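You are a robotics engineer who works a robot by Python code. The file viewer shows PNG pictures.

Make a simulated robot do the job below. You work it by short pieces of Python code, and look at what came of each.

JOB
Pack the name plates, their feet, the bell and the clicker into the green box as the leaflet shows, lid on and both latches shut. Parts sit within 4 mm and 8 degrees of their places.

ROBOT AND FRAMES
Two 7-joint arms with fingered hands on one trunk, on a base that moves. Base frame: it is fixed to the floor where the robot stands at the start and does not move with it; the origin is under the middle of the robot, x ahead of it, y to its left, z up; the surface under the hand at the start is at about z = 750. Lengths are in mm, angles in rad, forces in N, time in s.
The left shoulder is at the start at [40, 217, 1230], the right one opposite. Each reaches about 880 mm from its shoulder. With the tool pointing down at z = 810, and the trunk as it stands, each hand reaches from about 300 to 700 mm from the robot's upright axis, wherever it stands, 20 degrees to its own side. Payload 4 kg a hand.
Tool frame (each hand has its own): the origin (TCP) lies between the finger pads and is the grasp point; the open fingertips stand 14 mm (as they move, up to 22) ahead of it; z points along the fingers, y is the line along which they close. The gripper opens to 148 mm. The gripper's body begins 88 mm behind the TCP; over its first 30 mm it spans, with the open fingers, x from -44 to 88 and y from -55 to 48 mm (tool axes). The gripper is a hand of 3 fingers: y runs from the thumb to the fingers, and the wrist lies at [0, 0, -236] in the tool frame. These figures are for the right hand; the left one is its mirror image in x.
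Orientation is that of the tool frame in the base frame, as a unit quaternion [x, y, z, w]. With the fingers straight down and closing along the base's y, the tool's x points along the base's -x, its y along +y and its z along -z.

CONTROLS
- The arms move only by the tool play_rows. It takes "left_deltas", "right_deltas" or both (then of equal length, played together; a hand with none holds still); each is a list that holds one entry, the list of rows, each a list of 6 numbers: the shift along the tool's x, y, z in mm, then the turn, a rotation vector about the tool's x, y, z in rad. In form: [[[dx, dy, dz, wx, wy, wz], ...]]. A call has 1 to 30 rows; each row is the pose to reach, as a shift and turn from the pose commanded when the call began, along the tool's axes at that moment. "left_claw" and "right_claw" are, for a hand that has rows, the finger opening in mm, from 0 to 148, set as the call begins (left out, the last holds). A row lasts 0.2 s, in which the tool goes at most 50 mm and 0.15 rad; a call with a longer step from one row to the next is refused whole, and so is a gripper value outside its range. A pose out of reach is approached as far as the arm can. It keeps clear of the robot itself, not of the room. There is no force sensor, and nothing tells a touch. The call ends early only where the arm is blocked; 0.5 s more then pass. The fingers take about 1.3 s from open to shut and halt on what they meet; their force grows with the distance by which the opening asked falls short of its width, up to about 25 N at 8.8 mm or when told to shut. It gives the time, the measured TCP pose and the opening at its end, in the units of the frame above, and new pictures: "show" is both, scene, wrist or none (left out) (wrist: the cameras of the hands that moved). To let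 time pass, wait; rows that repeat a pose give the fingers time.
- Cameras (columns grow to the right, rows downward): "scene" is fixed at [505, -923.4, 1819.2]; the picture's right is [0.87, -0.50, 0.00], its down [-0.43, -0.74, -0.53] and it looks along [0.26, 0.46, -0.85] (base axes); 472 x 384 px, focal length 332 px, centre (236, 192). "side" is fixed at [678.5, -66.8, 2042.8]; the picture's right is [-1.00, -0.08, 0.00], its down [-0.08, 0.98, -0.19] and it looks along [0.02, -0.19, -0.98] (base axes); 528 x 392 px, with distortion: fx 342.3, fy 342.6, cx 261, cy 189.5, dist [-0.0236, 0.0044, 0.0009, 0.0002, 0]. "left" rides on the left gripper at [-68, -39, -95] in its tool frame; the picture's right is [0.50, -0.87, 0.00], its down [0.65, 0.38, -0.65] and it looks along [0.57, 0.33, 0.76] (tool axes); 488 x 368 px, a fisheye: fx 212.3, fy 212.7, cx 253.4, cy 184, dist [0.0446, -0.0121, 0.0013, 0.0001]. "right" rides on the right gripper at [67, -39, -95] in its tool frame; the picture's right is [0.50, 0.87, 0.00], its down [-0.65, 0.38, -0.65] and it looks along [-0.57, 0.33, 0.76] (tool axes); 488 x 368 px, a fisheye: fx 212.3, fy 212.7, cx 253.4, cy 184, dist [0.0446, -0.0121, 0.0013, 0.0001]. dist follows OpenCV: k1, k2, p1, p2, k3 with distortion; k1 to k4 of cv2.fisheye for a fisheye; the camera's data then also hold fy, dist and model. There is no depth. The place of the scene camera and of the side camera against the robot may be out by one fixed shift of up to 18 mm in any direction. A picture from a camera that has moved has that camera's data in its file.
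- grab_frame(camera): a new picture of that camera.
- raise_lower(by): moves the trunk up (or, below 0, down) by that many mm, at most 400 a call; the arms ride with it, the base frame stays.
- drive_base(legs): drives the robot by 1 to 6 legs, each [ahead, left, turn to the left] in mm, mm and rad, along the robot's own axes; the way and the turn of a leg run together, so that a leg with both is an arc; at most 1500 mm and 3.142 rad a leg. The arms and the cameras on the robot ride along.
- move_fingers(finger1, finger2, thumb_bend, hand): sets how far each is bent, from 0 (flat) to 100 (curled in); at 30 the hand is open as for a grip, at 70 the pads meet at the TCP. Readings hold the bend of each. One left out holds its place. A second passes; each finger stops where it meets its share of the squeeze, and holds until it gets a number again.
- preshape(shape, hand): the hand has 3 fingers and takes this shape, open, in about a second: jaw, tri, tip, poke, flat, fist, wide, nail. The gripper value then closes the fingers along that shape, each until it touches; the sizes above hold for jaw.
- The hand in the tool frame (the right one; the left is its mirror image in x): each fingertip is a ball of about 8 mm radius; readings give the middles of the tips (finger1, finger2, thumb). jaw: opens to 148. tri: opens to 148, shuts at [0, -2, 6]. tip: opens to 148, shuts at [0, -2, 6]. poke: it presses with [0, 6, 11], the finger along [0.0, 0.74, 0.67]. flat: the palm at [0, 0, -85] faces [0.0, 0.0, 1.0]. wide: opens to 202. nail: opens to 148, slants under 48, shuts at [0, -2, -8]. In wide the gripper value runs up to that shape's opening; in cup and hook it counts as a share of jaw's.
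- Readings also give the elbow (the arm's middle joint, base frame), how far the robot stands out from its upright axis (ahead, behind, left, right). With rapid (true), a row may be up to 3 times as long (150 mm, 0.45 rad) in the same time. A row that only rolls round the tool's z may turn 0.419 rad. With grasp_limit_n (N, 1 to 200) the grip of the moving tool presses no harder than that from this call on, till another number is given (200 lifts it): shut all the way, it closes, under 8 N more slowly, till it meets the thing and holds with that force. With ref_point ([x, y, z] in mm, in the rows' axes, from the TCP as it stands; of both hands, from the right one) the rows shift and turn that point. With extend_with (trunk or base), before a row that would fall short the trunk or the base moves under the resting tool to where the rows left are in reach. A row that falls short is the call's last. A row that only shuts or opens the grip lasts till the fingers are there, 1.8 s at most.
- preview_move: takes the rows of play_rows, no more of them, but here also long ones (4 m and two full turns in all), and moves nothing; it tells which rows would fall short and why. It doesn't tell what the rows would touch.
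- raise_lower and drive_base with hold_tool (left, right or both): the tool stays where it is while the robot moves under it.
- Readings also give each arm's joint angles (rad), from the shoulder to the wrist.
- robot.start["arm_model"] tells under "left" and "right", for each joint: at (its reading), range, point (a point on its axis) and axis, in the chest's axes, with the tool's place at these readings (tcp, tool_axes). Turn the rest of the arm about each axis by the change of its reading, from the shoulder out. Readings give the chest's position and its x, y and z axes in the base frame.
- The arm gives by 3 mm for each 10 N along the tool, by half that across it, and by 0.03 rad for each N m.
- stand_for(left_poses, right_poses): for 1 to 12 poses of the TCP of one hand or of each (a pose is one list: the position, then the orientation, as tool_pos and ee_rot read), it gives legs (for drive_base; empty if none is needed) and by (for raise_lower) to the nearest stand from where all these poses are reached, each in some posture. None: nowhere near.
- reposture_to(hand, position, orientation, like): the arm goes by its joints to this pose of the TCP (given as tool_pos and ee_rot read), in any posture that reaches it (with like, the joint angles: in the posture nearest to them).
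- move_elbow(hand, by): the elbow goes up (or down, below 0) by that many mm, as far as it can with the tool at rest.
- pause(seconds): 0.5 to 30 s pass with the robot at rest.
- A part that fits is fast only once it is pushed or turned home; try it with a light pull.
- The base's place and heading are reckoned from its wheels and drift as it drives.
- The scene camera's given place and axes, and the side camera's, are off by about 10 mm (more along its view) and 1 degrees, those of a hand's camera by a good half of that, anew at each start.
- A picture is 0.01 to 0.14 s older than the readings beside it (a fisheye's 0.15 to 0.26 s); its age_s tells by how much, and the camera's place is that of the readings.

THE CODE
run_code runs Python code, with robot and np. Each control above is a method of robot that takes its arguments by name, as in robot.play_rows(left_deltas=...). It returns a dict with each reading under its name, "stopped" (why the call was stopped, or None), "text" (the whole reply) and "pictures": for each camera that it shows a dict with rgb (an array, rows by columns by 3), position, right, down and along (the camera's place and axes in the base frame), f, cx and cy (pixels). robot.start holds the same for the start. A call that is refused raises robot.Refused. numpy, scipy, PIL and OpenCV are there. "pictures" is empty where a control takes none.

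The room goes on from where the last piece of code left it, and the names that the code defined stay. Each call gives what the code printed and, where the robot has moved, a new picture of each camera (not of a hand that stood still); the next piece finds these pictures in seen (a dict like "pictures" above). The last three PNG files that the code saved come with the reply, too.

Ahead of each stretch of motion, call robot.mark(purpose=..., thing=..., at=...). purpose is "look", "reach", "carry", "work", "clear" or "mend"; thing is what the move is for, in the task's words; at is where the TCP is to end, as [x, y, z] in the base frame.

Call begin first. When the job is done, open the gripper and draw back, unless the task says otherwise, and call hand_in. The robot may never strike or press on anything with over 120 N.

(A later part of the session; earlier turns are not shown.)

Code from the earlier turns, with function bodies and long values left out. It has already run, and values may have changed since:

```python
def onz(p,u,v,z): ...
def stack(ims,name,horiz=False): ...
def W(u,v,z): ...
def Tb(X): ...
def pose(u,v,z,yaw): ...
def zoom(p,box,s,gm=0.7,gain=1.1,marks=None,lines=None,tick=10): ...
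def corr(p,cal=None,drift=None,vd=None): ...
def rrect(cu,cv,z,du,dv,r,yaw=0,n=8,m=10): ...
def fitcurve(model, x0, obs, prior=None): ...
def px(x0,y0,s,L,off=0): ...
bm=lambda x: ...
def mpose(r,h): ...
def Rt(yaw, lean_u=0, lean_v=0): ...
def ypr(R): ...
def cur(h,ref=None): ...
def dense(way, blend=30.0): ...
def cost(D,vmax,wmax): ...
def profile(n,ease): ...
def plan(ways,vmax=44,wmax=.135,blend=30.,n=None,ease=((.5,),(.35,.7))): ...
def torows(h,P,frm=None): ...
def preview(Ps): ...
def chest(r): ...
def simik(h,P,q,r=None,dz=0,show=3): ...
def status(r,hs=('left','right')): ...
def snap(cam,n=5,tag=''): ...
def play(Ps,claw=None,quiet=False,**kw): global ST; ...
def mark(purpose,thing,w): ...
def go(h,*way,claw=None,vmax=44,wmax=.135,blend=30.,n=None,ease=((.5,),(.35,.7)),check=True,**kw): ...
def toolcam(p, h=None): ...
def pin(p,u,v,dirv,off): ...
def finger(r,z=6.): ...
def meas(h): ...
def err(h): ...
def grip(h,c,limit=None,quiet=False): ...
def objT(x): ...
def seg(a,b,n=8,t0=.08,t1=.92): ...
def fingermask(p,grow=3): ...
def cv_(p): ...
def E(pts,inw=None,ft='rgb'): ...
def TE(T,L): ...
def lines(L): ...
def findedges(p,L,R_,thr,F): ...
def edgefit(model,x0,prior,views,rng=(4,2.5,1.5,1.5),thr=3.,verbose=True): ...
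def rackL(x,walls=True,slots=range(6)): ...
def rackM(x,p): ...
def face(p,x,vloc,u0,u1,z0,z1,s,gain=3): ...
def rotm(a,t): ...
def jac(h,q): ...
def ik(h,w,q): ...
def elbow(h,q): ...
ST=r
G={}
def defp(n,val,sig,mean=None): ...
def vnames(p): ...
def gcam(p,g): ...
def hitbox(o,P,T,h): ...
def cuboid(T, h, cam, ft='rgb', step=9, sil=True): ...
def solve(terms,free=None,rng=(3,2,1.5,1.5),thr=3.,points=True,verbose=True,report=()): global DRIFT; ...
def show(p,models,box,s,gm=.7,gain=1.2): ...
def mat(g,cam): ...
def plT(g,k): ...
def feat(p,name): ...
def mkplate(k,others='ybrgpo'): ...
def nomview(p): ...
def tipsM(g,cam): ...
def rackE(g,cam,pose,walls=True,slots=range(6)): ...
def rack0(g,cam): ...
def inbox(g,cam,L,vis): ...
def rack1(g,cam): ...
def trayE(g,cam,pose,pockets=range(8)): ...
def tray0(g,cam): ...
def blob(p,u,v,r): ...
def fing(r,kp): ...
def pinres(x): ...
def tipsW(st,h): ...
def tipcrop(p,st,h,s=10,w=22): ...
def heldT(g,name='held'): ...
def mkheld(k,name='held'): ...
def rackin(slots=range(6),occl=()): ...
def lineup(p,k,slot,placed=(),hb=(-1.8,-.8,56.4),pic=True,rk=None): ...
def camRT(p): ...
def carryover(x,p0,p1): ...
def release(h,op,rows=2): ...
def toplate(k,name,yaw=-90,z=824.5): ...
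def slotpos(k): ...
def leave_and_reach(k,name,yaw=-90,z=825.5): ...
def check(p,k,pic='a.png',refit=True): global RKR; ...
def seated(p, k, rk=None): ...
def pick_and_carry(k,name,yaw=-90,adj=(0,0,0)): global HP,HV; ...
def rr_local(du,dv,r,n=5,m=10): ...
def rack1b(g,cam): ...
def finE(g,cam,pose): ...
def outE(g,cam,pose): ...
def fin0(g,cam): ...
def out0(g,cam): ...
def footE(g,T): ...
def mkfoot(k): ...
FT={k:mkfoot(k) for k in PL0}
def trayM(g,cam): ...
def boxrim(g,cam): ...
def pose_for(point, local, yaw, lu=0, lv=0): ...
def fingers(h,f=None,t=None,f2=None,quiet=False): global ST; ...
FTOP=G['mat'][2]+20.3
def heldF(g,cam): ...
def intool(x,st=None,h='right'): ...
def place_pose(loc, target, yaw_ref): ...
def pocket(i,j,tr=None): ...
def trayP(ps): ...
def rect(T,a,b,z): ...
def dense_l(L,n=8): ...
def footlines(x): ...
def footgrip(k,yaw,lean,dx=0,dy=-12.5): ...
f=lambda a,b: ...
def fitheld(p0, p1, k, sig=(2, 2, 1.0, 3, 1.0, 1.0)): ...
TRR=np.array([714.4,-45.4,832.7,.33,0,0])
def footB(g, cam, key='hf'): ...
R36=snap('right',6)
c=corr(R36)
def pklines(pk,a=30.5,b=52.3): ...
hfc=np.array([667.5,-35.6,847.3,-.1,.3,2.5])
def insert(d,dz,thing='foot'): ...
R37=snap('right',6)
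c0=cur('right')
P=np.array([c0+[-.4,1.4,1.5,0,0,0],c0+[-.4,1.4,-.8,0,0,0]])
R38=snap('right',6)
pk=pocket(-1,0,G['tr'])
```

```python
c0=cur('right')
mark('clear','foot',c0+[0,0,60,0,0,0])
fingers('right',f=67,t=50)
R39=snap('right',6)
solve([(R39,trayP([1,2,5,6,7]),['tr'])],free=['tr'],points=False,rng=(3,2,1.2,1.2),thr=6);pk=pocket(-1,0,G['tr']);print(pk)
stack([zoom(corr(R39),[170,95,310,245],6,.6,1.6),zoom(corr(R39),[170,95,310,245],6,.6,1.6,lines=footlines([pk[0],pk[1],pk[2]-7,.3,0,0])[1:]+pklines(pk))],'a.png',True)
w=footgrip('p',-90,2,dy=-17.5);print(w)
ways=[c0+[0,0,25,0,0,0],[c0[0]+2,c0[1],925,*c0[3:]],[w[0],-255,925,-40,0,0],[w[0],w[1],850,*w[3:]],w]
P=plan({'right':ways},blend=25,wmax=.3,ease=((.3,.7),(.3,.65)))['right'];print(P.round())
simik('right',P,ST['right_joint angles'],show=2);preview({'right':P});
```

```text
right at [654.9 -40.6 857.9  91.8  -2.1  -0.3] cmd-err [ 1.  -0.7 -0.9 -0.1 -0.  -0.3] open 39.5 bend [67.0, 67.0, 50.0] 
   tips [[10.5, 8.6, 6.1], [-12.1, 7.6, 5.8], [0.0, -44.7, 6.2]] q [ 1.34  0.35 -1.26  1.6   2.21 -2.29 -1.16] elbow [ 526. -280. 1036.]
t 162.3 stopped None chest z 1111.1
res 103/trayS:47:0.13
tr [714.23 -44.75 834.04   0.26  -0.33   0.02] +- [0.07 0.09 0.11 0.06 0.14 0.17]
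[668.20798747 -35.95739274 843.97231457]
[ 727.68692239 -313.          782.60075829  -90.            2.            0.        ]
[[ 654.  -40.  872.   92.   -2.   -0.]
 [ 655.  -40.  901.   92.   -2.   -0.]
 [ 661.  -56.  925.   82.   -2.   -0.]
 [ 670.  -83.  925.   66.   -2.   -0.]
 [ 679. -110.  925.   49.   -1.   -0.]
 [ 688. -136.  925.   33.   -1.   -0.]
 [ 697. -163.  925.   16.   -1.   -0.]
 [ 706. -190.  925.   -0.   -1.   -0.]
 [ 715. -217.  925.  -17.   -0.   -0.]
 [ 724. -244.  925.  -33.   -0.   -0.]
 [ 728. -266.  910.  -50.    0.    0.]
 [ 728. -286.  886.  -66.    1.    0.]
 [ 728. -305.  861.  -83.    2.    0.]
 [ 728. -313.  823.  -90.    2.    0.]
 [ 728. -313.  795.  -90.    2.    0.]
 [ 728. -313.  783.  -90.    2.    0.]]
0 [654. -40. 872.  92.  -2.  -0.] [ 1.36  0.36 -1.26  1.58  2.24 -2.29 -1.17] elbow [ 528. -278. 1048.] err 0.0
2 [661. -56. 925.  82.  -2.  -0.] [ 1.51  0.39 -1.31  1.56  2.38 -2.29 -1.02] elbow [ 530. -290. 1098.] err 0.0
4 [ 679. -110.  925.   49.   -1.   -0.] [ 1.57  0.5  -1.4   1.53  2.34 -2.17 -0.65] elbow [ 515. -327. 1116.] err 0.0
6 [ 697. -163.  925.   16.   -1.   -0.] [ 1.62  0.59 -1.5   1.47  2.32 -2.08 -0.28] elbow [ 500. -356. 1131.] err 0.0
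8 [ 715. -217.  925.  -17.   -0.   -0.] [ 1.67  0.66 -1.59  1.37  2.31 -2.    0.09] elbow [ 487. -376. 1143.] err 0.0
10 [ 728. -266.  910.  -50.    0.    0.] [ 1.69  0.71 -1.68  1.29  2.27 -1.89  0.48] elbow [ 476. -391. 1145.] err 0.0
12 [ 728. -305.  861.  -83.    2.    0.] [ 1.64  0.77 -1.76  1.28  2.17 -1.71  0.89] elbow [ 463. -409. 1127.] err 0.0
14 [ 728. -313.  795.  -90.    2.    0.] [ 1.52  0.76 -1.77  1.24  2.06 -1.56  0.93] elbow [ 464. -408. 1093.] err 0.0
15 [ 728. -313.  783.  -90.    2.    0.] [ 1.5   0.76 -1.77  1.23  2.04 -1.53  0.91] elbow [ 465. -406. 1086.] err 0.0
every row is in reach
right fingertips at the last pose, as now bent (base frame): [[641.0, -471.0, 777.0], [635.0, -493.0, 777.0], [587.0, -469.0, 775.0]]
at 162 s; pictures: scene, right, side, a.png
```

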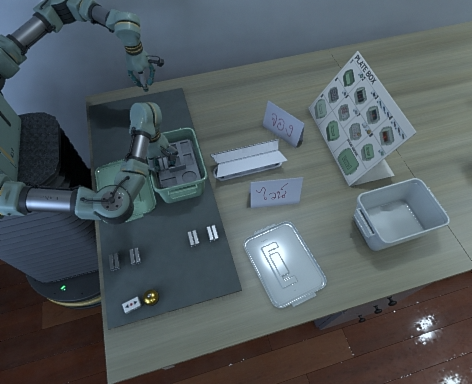

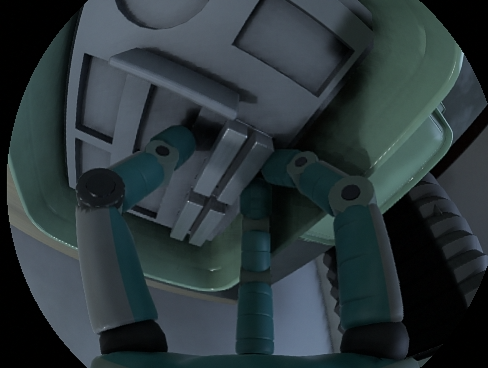

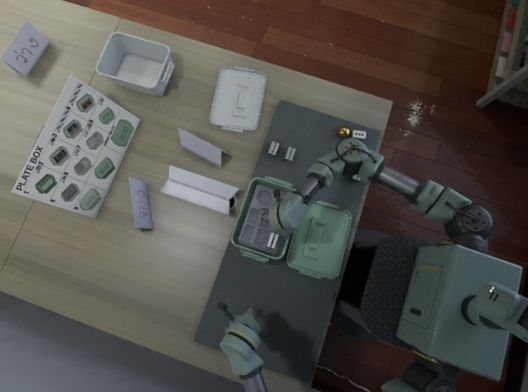

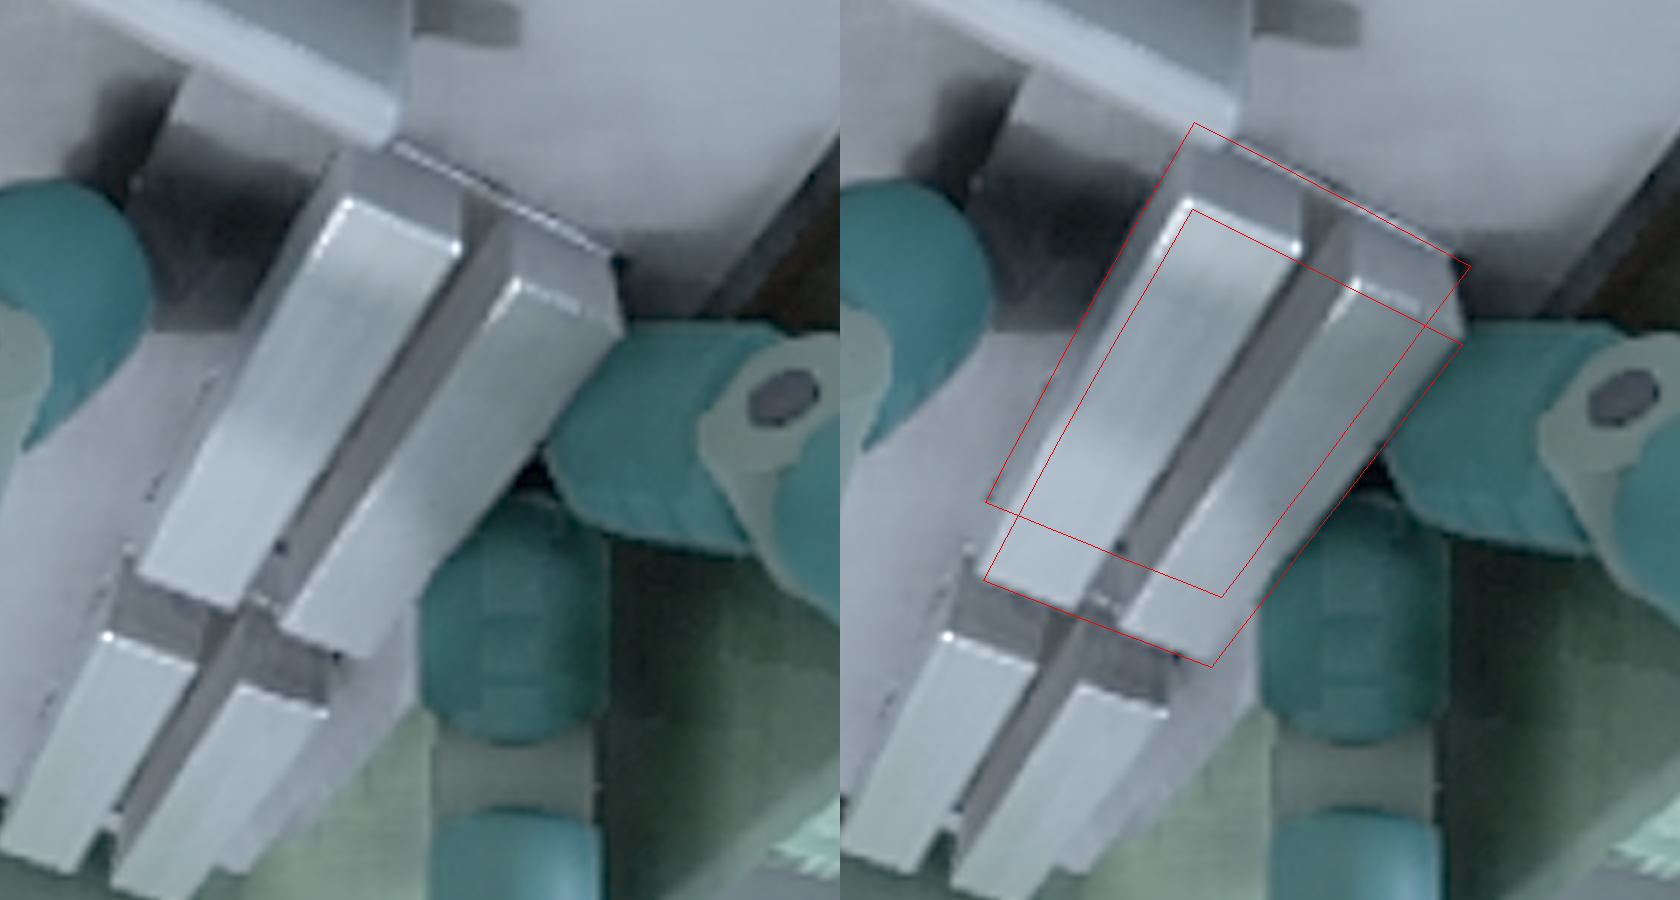

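```python
c0=cur('right');w=footgrip('p',-90,3,dy=-18)
ways=[c0+[0,0,22,0,0,0],[c0[0]+2,c0[1],912,*c0[3:]],[w[0]-10,-240,925,-45,1,0],[w[0],w[1],835,*w[3:]],w]
P=plan({'right':ways},blend=22,wmax=.143,ease=((.35,.75),(.3,.65)))['right'];print(len(P));print(P.round()[::2])
mark('reach','foot',w)
go('right',*ways,blend=22,wmax=.143,ease=((.35,.75),(.3,.65)))
R40=snap('right',6)
defp('ft_p',G['ft_p'],[4,4,3]);defp('ft_o',G['ft_o'],[4,4,3])
solve([(R40,FT[k],['ft_'+k]) for k in 'p'],free=['ft_p'],points=False,rng=(3,2,1.2,1.2),thr=4)
x=G['ft_p'];print(intool([x[0],x[1],FTOP,x[2],0,0])[0])
show(R40,[FT[k] for k in 'po'],[100,40,450,270],4).save('a.png')
```

```text
27
[[ 654.  -40.  874.   92.   -2.   -0.]
 [ 660.  -52.  913.   84.   -2.   -0.]
 [ 667.  -75.  914.   68.   -2.   -0.]
 [ 674.  -98.  916.   52.   -1.   -0.]
 [ 681. -122.  917.   36.   -1.   -0.]
 [ 688. -145.  919.   20.   -0.   -0.]
 [ 696. -168.  920.    4.   -0.   -0.]
 [ 703. -191.  922.  -12.    0.   -0.]
 [ 710. -214.  923.  -27.    1.   -0.]
 [ 717. -237.  924.  -43.    1.   -0.]
 [ 721. -263.  897.  -59.    2.    0.]
 [ 725. -289.  865.  -75.    2.    0.]
 [ 728. -313.  823.  -90.    3.    0.]
 [ 728. -313.  783.  -90.    3.    0.]]
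right at [ 728.9 -314.7  784.3  -89.9    2.9   -0.1] cmd-err [ 0.8 -1.7  1.4  0.1 -0.1 -0.1] open 39.1 bend [67.0, 67.0, 50.0] 
   tips [[10.5, 8.6, 6.1], [-11.2, 7.1, 6.3], [0.0, -44.7, 6.2]] q [ 1.52  0.78 -1.78  1.28  2.02 -1.52  0.95] elbow [ 461. -418. 1087.]
t 168.7 stopped None chest z 1106.6
res 104/ftp:50:0.31
ft_p [ 709.56 -314.78    0.9 ] +- [0.04 0.08 0.17]
[ -0.03266625 -19.42984075   1.63728206]
at 169 s; pictures: scene, right, side, a.png
```

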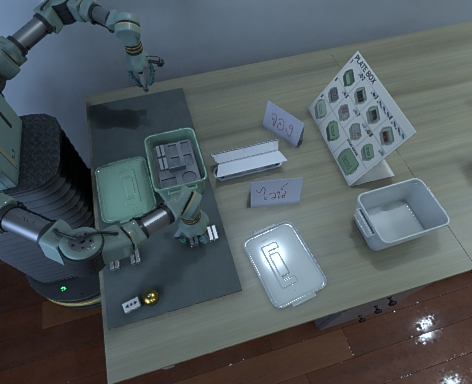

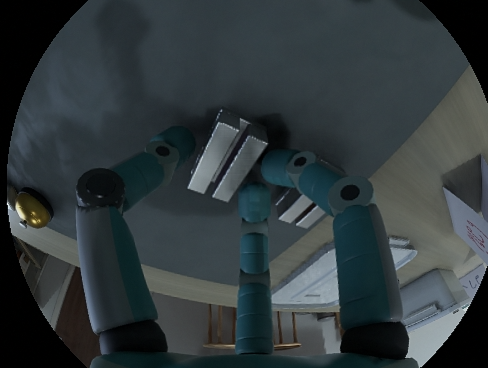

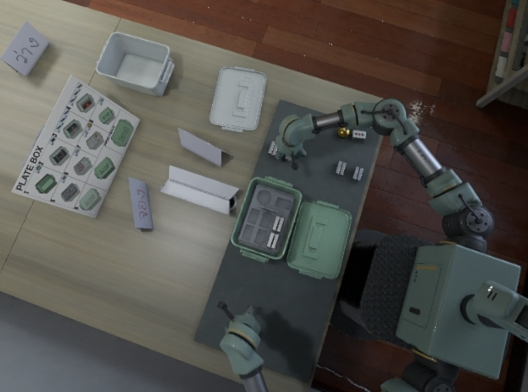

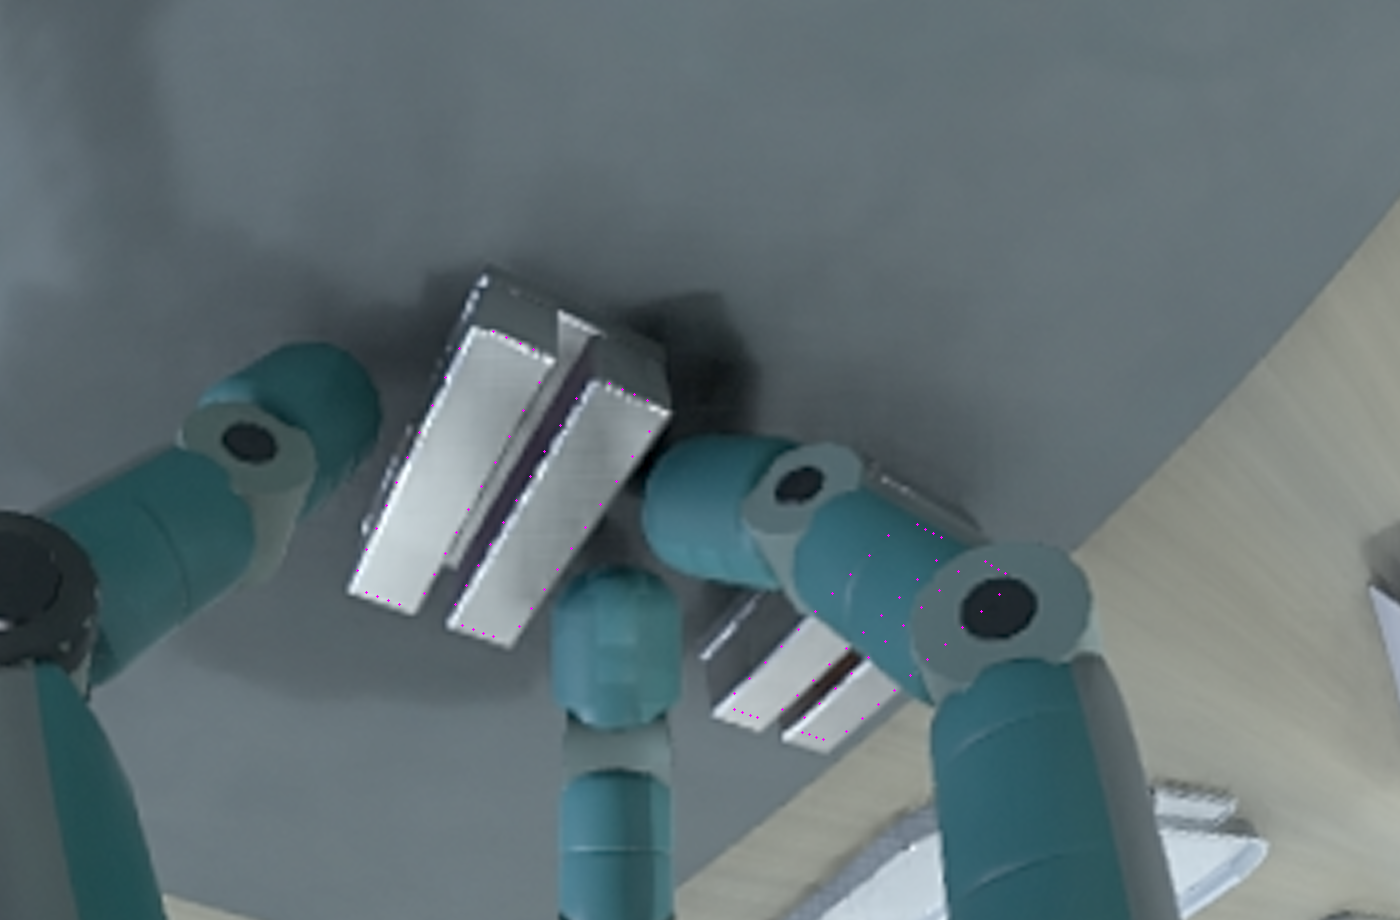

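```python
def fitstanding(p,k):
    x=G['ft_'+k];defp('hf',[x[0],x[1],G['mat'][2],x[2],0,0],[3,3,1.5,3,.3,.3]);solve([(p,heldF,['hf'])],free=['hf'],points=False,rng=(3,2,1.5,1.2,1.2),thr=4);return G['hf'].copy()
def camtool(p):
    # tool pose that goes with this picture's own camera data (right hand)
    Rc=np.array([[.5,.866,0],[-.65,.375,-.65],[-.57,.33,.76]]).T;u_,s_,v_=np.linalg.svd(Rc);Rc=u_@v_
    Rw=np.array([p['right'],p['down'],p['along']]).T;u_,s_,v_=np.linalg.svd(Rw);Rw=u_@v_
    R=mpose(p['st'],'right')[1];return np.array(p['position'])-R@np.array([67,-39,-95.]),R
def intool2(x,p):
    pp,R=camtool(p);T=objT(x);o=T(np.zeros(3));Ro=(T(np.eye(3))-o).T;return R.T@(o-pp),R.T@Ro
def fitheld(p0,p1,x0,sig=(1.5,1.5,1.,3,1.5,2.)):
    x1=carryover(x0,p0,p1)
    tp=np.array(p1['st']['right_fingertips']);yc=(tp[:2,1].mean()+tp[2,1])/2
    pp,R=camtool(p0);yt=(R.T@(W(x0[0],x0[1],x0[2]+14)-pp))[1]
    d=Tb(R[:,1]*(yc-yt));x1[:2]+=d[:2];print('guess',x1.round(1),'slide',round(yc-yt,1))
    defp('hf',x1,sig);solve([(p1,heldF,['hf'])],free=['hf'],points=False,rng=(3,2,1.5,1.2,1.2),thr=4);return G['hf'].copy()
x0=fitstanding(R40,'p');print(intool2(x0,R40)[0])
fingers('right',f=69,t=57)
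R41=snap('right',6)
hf0=fitheld(R40,R41,x0);loc=intool2(hf0,R41);print(loc[0])
stack([zoom(corr(R40),[180,95,300,215],7,.6,1.3,lines=footlines(x0)),zoom(corr(R41),[180,95,300,215],7,.6,1.3,lines=footlines(G['hf']))],'a.png',True)
```

```text
res 104/heldF:50:0.12
hf [ 709.19 -313.63  763.72    0.71   -0.08   -0.19] +- [0.13 0.26 0.3  0.15 0.24 0.27]
[  0.34183676 -20.26104732  18.72975075]
right at [ 729.6 -313.8  784.8  -89.9    3.    -0.1] cmd-err [ 1.5 -0.8  1.9  0.1 -0.  -0.1] open 25.7 bend [69.0, 69.0, 56.0] 
   tips [[8.3, 5.8, 6.3], [-9.0, 6.3, 6.6], [-0.2, -34.3, 6.3]] q [ 1.52  0.78 -1.78  1.28  2.02 -1.52  0.95] elbow [ 459. -419. 1089.]
t 169.9 stopped None chest z 1106.6
guess [ 715.7 -313.2  762.9    0.7   -0.1   -0.1] slide 5.4
res 105/heldF:42:0.13
hf [ 715.67 -313.99  763.21    0.42    0.47   -0.56] +- [0.26 0.43 0.45 0.19 0.4  0.59]
[ -0.39946487 -15.15550855  18.72538793]
at 170 s; pictures: scene, right, side, a.png
```

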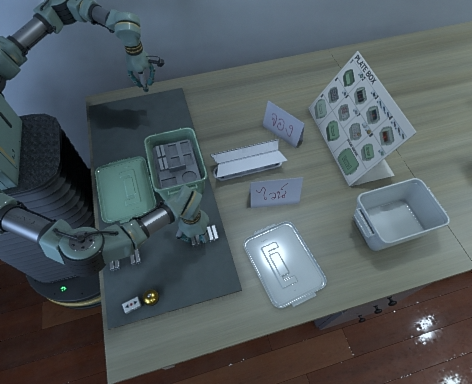

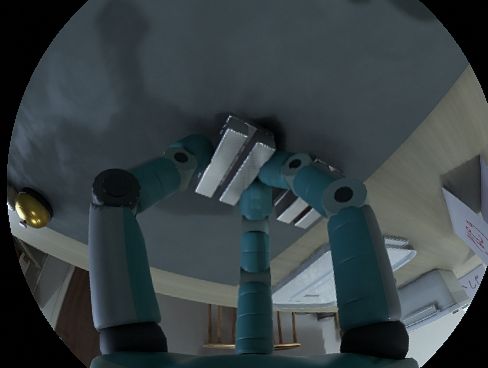

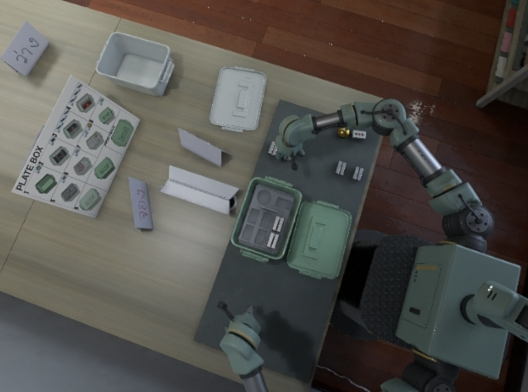

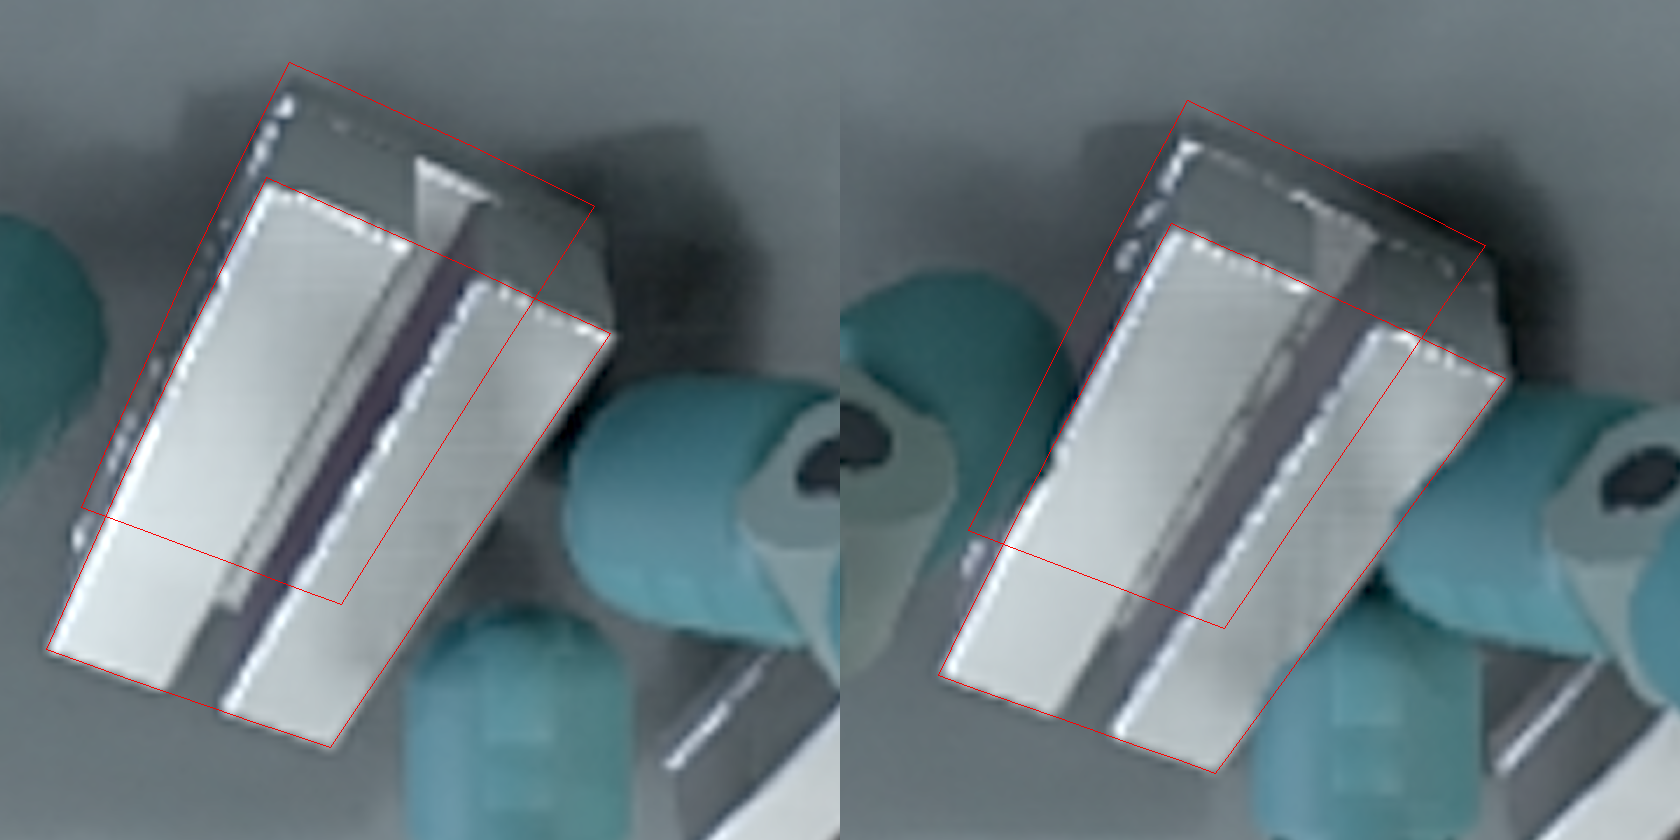

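```python
def hover(hf0,p0,pk,yawref,way0,hz=6.5,tilt=(0,0),zc=930,dside=0):
    loc=intool2(hf0,p0);w=place_pose(loc,[pk[0],pk[1],pk[2]+hz,.33,*tilt],yawref);print('target',w.round(1))
    c0=cur('right');mark('carry','foot',w)
    go('right',[*c0[:2],835,*c0[3:]],[*way0,zc,*w[3:]],[w[0]+dside,w[1]-22,zc,*w[3:]],[w[0]+dside/2,w[1],900,*w[3:]],w,blend=25)
def hoverfit(p0,p1,hf0,ij,pks,box=[180,95,300,215]):
    hfc=carryover(hf0,p0,p1);print('carried',hfc.round(1))
    defp('tr',TRR,[3,3,3,1,.3,.3])
    solve([(p1,trayP(pks),['tr'])],free=['tr'],points=False,rng=(5,3,2,1.2,1.2),thr=6);pk=pocket(*ij,G['tr'])
    defp('hf',hfc,[2,2,1.5,2,2,2]);solve([(p1,footB,['hf'])],free=['hf'],points=False,rng=(3,2,1.5,1.2,1.2),thr=3)
    print('pocket',pk.round(2),'foot-pocket',(G['hf'][:3]-pk).round(2),'yaw',round(G['hf'][3]-G['tr'][3],2));c=corr(p1)
    show(p1,[heldF,trayM],[60,0,400,250],4).save('a.png')
    stack([zoom(c,box,7,.6,1.5),zoom(c,box,7,.6,1.5,lines=footlines(G['hf'])+pklines(pk))],'b.png',True);return pk
hover(hf0,R41,pocket(1,0,TRR),-90,(740,-262),dside=-2)
R42=snap('right',6)
pk=hoverfit(R41,R42,hf0,(1,0),[1,4,5])
```

```text
target [774.7 -35.6 868.5 -90.    2.4  -0.6]
right at [773.7 -37.  870.3 -90.1   2.5  -0.3] cmd-err [-1.  -1.4  1.8 -0.1  0.1  0.3] open 25.5 bend [69.0, 69.0, 56.0] 
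   tips [[7.8, 4.8, 5.7], [-8.0, 4.2, 5.1], [-0.2, -34.3, 6.3]] q [ 1.7   0.17 -1.83  1.    2.28 -1.69  1.31] elbow [ 549. -213. 1141.]
t 173.6 stopped None chest z 1102.2
carried [759.5 -37.8 849.9   0.4   0.   -0.1]
res 106/trayS:44:0.23
tr [713.23 -47.   833.05   0.49   0.03  -0.25] +- [0.09 0.07 0.28 0.08 0.26 0.23]
res 106/footB:45:0.17
hf [759.45 -39.44 848.17  -0.49  -1.29  -0.94] +- [0.27 0.19 0.31 0.2  0.27 0.82]
pocket [759.09 -37.67 843.22] foot-pocket [ 0.36 -1.77  4.94] yaw -0.98
at 174 s; pictures: scene, right, side, a.png, b.png
```

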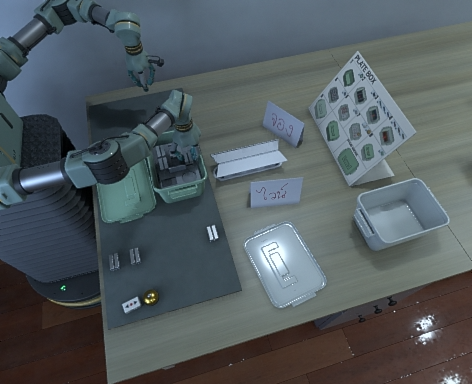

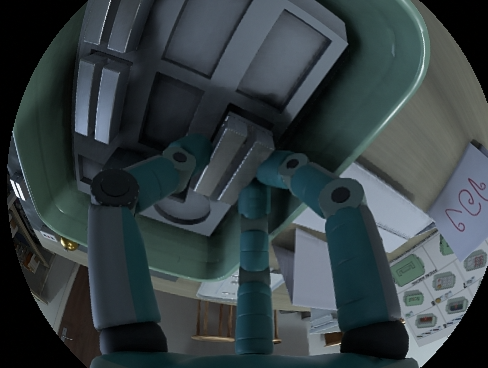

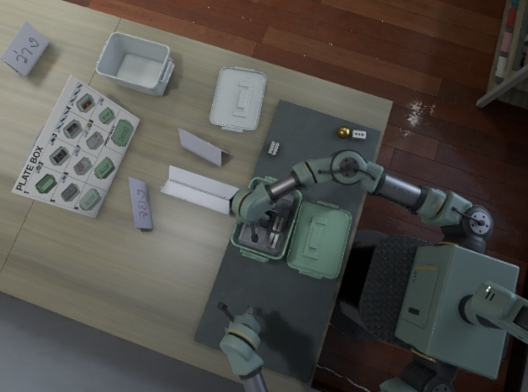

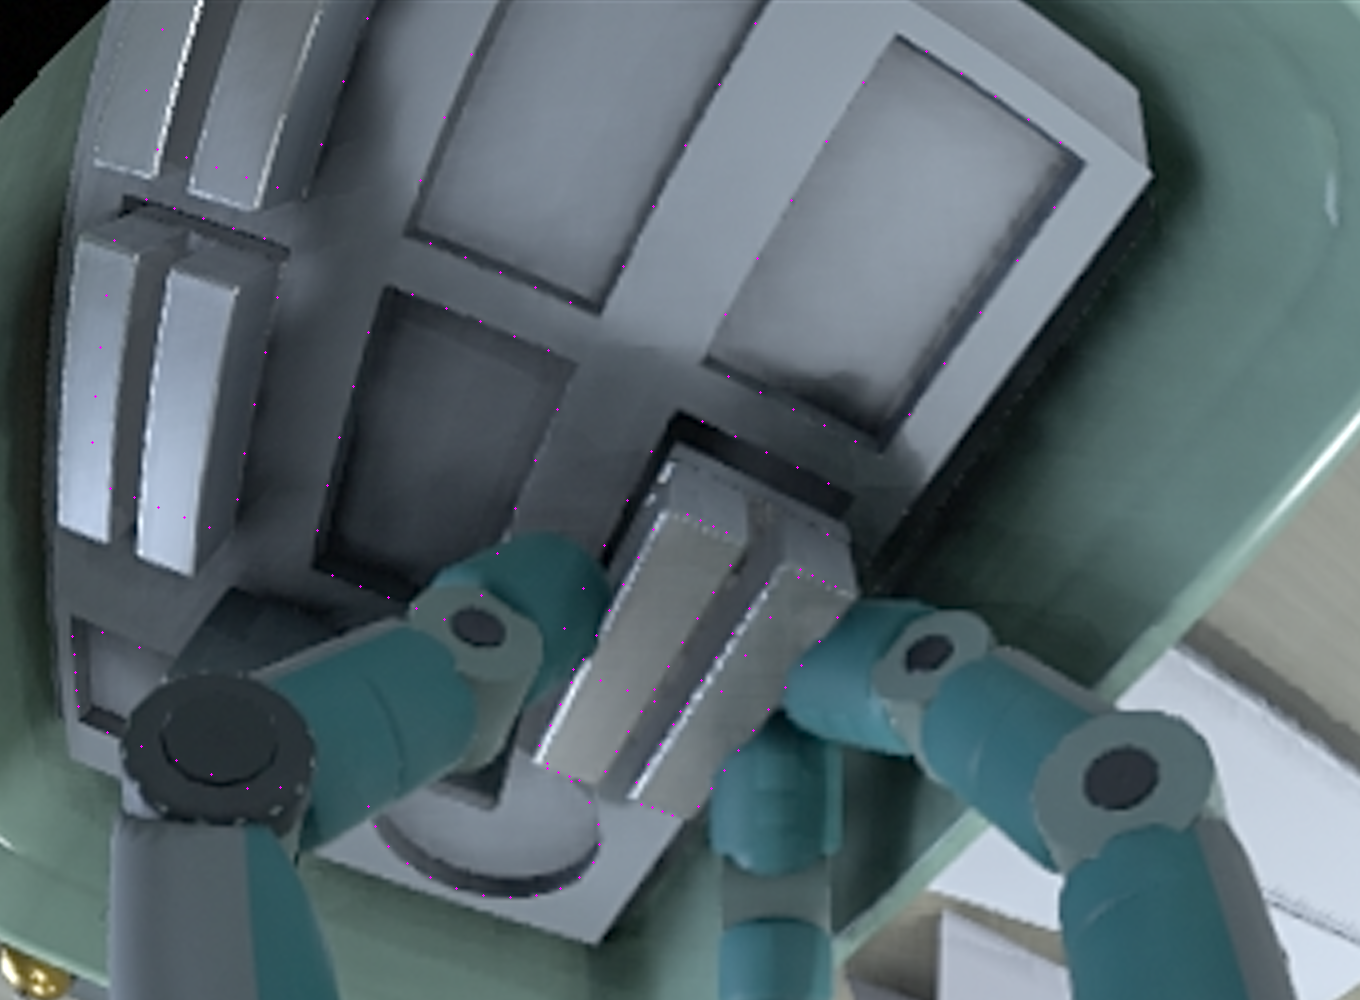

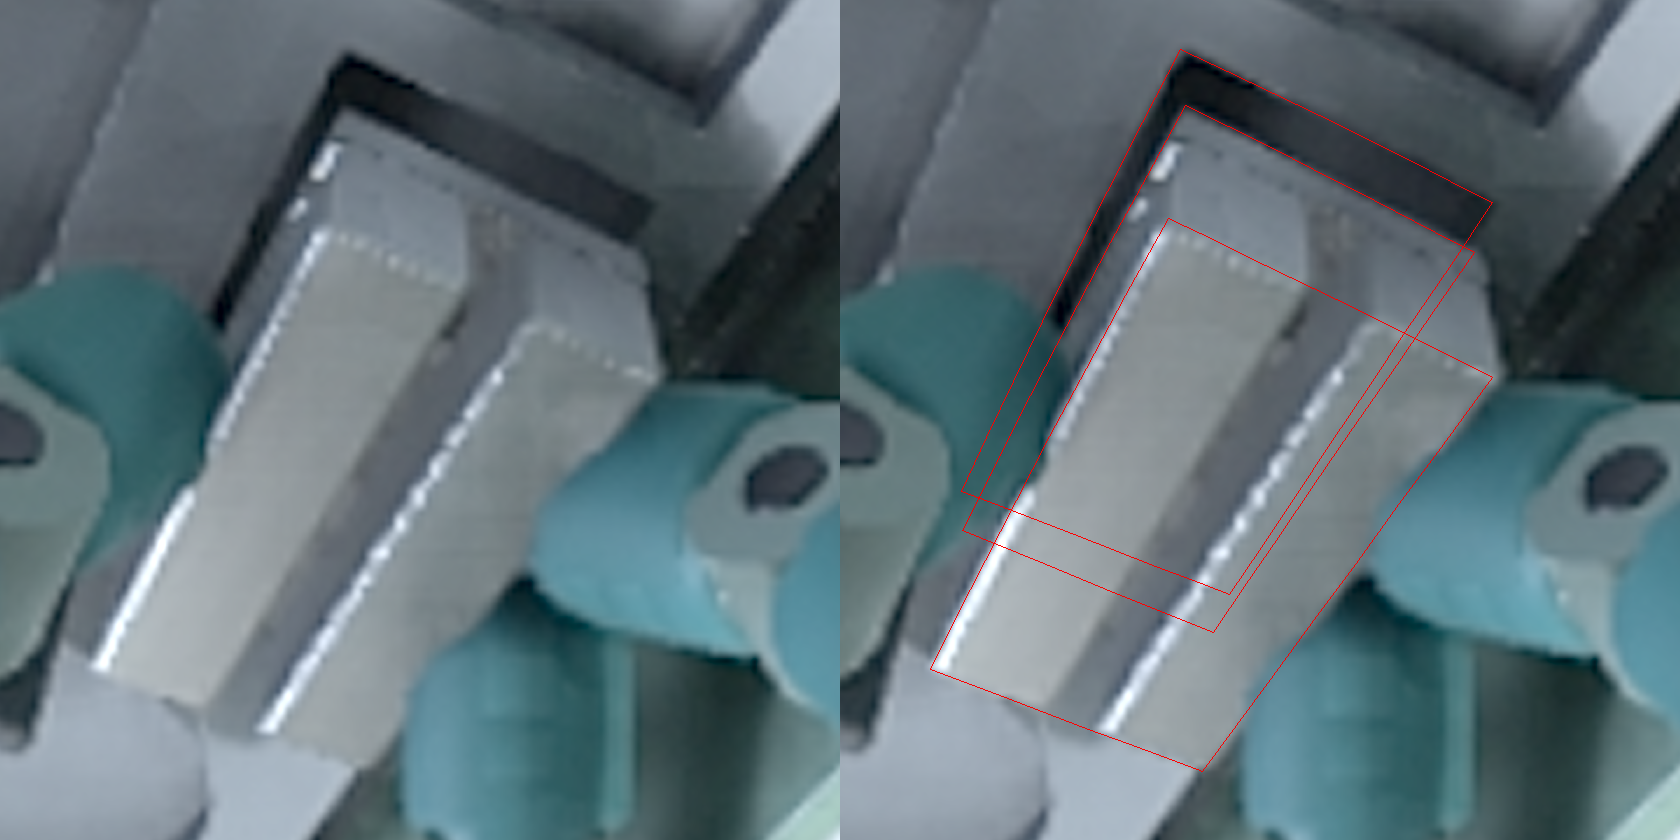

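```python
hfc=G['hf'].copy();hfc[0]+=.25
def insfit(p0,p1,hfc,ij,pks,box=[180,95,300,215]):
    x=carryover(hfc,p0,p1)
    solve([(p1,trayP(pks),['tr'])],free=['tr'],points=False,rng=(3,2,1.2,1.2),thr=6);pk=pocket(*ij,G['tr'])
    print('foot-pocket (carried)',(x[:3]-pk).round(2),'yaw',round(x[3]-G['tr'][3],2));c=corr(p1)
    stack([zoom(c,box,7,.6,1.5),zoom(c,box,7,.6,1.5,lines=footlines(x)[1:]+pklines(pk))],'a.png',True);return pk
insert([-.6,1.9,1.],8.6)
R43=snap('right',6);pk=insfit(R42,R43,hfc,(1,0),[1,4,5])
```

```text
right at [774.  -34.9 860.1 -88.9   2.5  -0.6] cmd-err [-0.1 -1.2  0.2  0.1  0.1 -0. ] open 25.5 bend [69.0, 69.0, 56.0] 
   tips [[7.8, 4.8, 5.7], [-8.0, 4.2, 5.1], [-0.2, -34.3, 6.3]] q [ 1.68  0.16 -1.83  1.    2.26 -1.67  1.3 ] elbow [ 544. -213. 1132.]
t 174.6 stopped None chest z 1102.2
res 107/trayS:42:0.21
tr [715.15 -44.52 829.83   0.5    0.1   -0.3 ] +- [0.09 0.07 0.27 0.08 0.25 0.22]
foot-pocket (carried) [-0.16 -1.07 -1.92] yaw -0.05
at 175 s; pictures: scene, right, side, a.png
```

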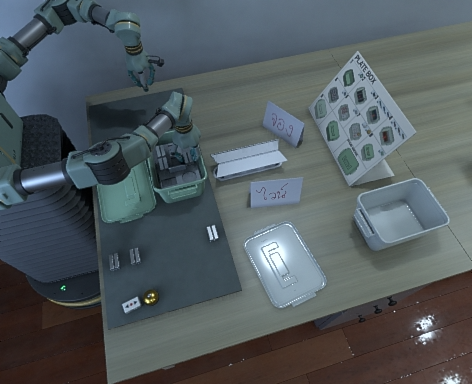

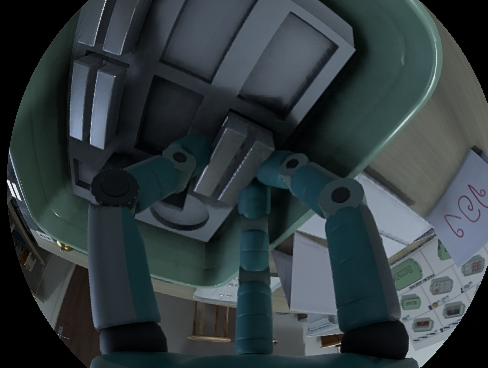

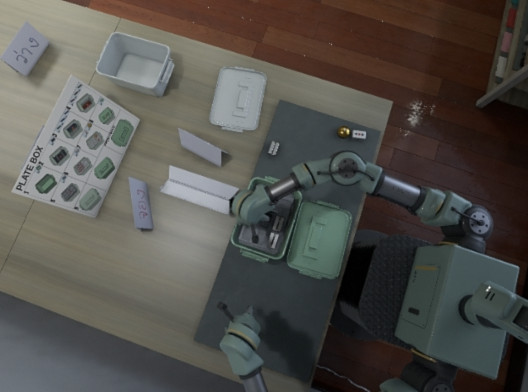

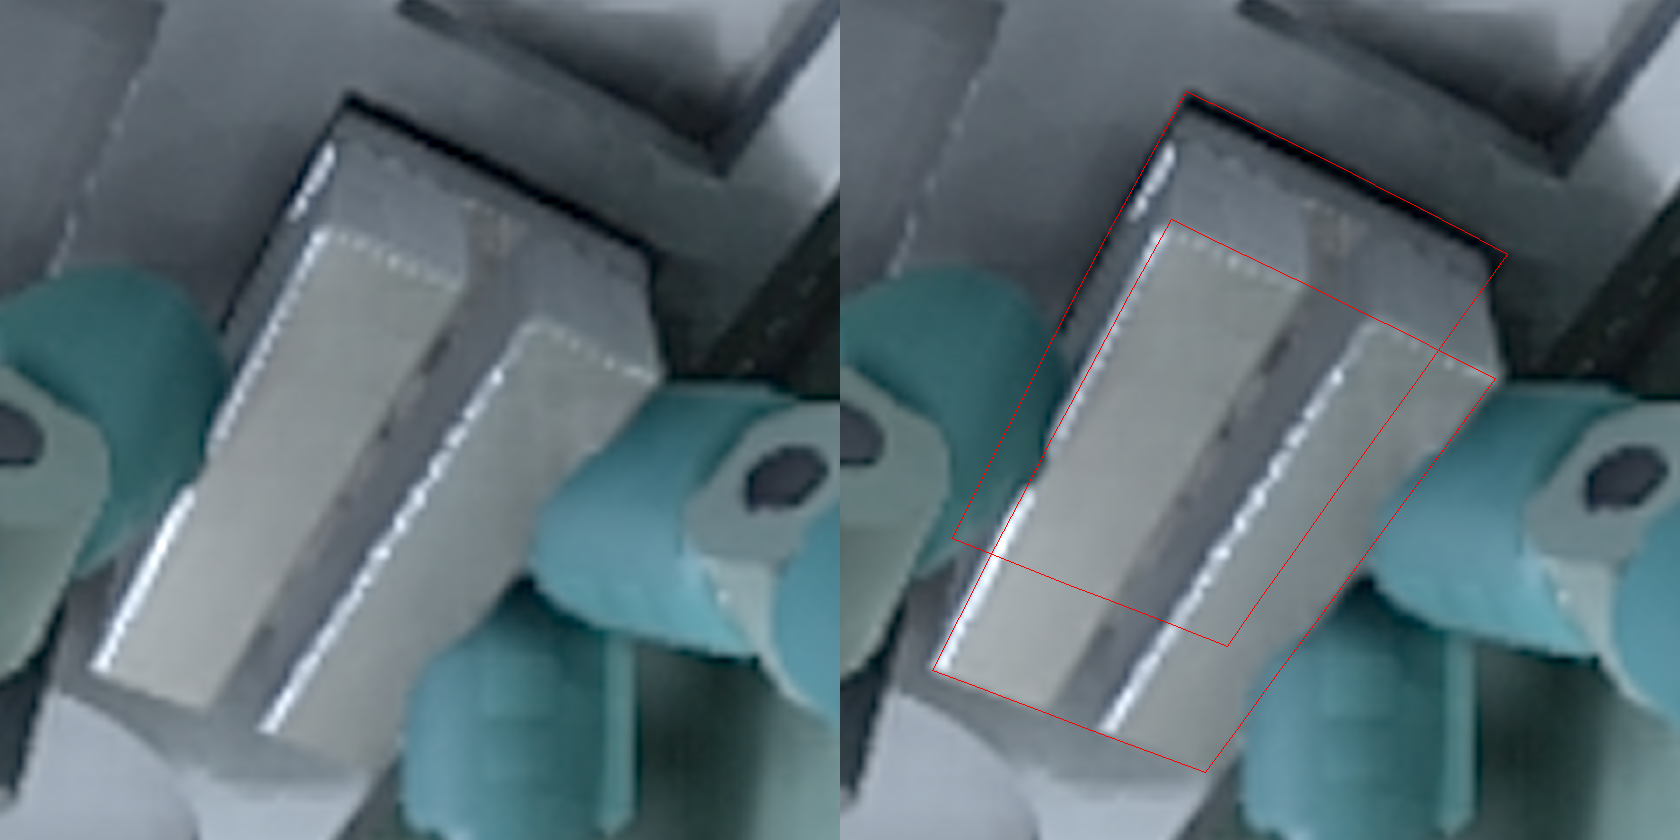

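```python
c0=cur('right')
play({'right':np.array([c0+[0,.3,-2.5,0,0,0]])},quiet=True)
R44=snap('right',4);pk=insfit(R42,R44,hfc,(1,0),[1,4,5]);depth=pk[2]-carryover(hfc,R42,R44)[2];print('depth',depth)
if depth>3:
    mark('clear','foot',c0+[0,0,60,0,0,0])
    fingers('right',f=67,t=51)
    R45=snap('right',6)
    solve([(R45,trayP([1,4,5]),['tr'])],free=['tr'],points=False,rng=(3,2,1.2,1.2),thr=6);pk=pocket(1,0,G['tr']);print(pk)
    stack([zoom(corr(R45),[170,95,310,215],6,.6,1.6),zoom(corr(R45),[170,95,310,215],6,.6,1.6,lines=footlines([pk[0],pk[1],pk[2]-7,.3,0,0])[1:]+pklines(pk))],'b.png',True)
```

```text
res 108/trayS:43:0.18
tr [714.34 -45.58 830.88   0.51   0.    -0.17] +- [0.09 0.07 0.27 0.07 0.25 0.21]
foot-pocket (carried) [-0.17 -0.97 -5.78] yaw -0.05
depth 5.782008895418244
right at [775.9 -33.6 857.1 -89.    2.4  -0.6] cmd-err [ 1.8 -0.2 -0.3 -0.   0.1  0. ] open 35.8 bend [68.0, 70.0, 50.0] 
   tips [[9.5, 6.1, 5.7], [-7.0, 5.6, 5.5], [0.1, -44.0, 5.5]] q [ 1.67  0.16 -1.83  0.99  2.26 -1.67  1.29] elbow [ 543. -208. 1134.]
t 176.5 stopped None chest z 1102.2
res 109/trayS:40:0.20
tr [713.52 -45.88 832.54   0.57   0.05  -0.16] +- [0.1  0.07 0.27 0.08 0.25 0.22]
[759.38332228 -36.48314331 842.64073206]
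at 177 s; pictures: scene, right, side, a.png, b.png
```

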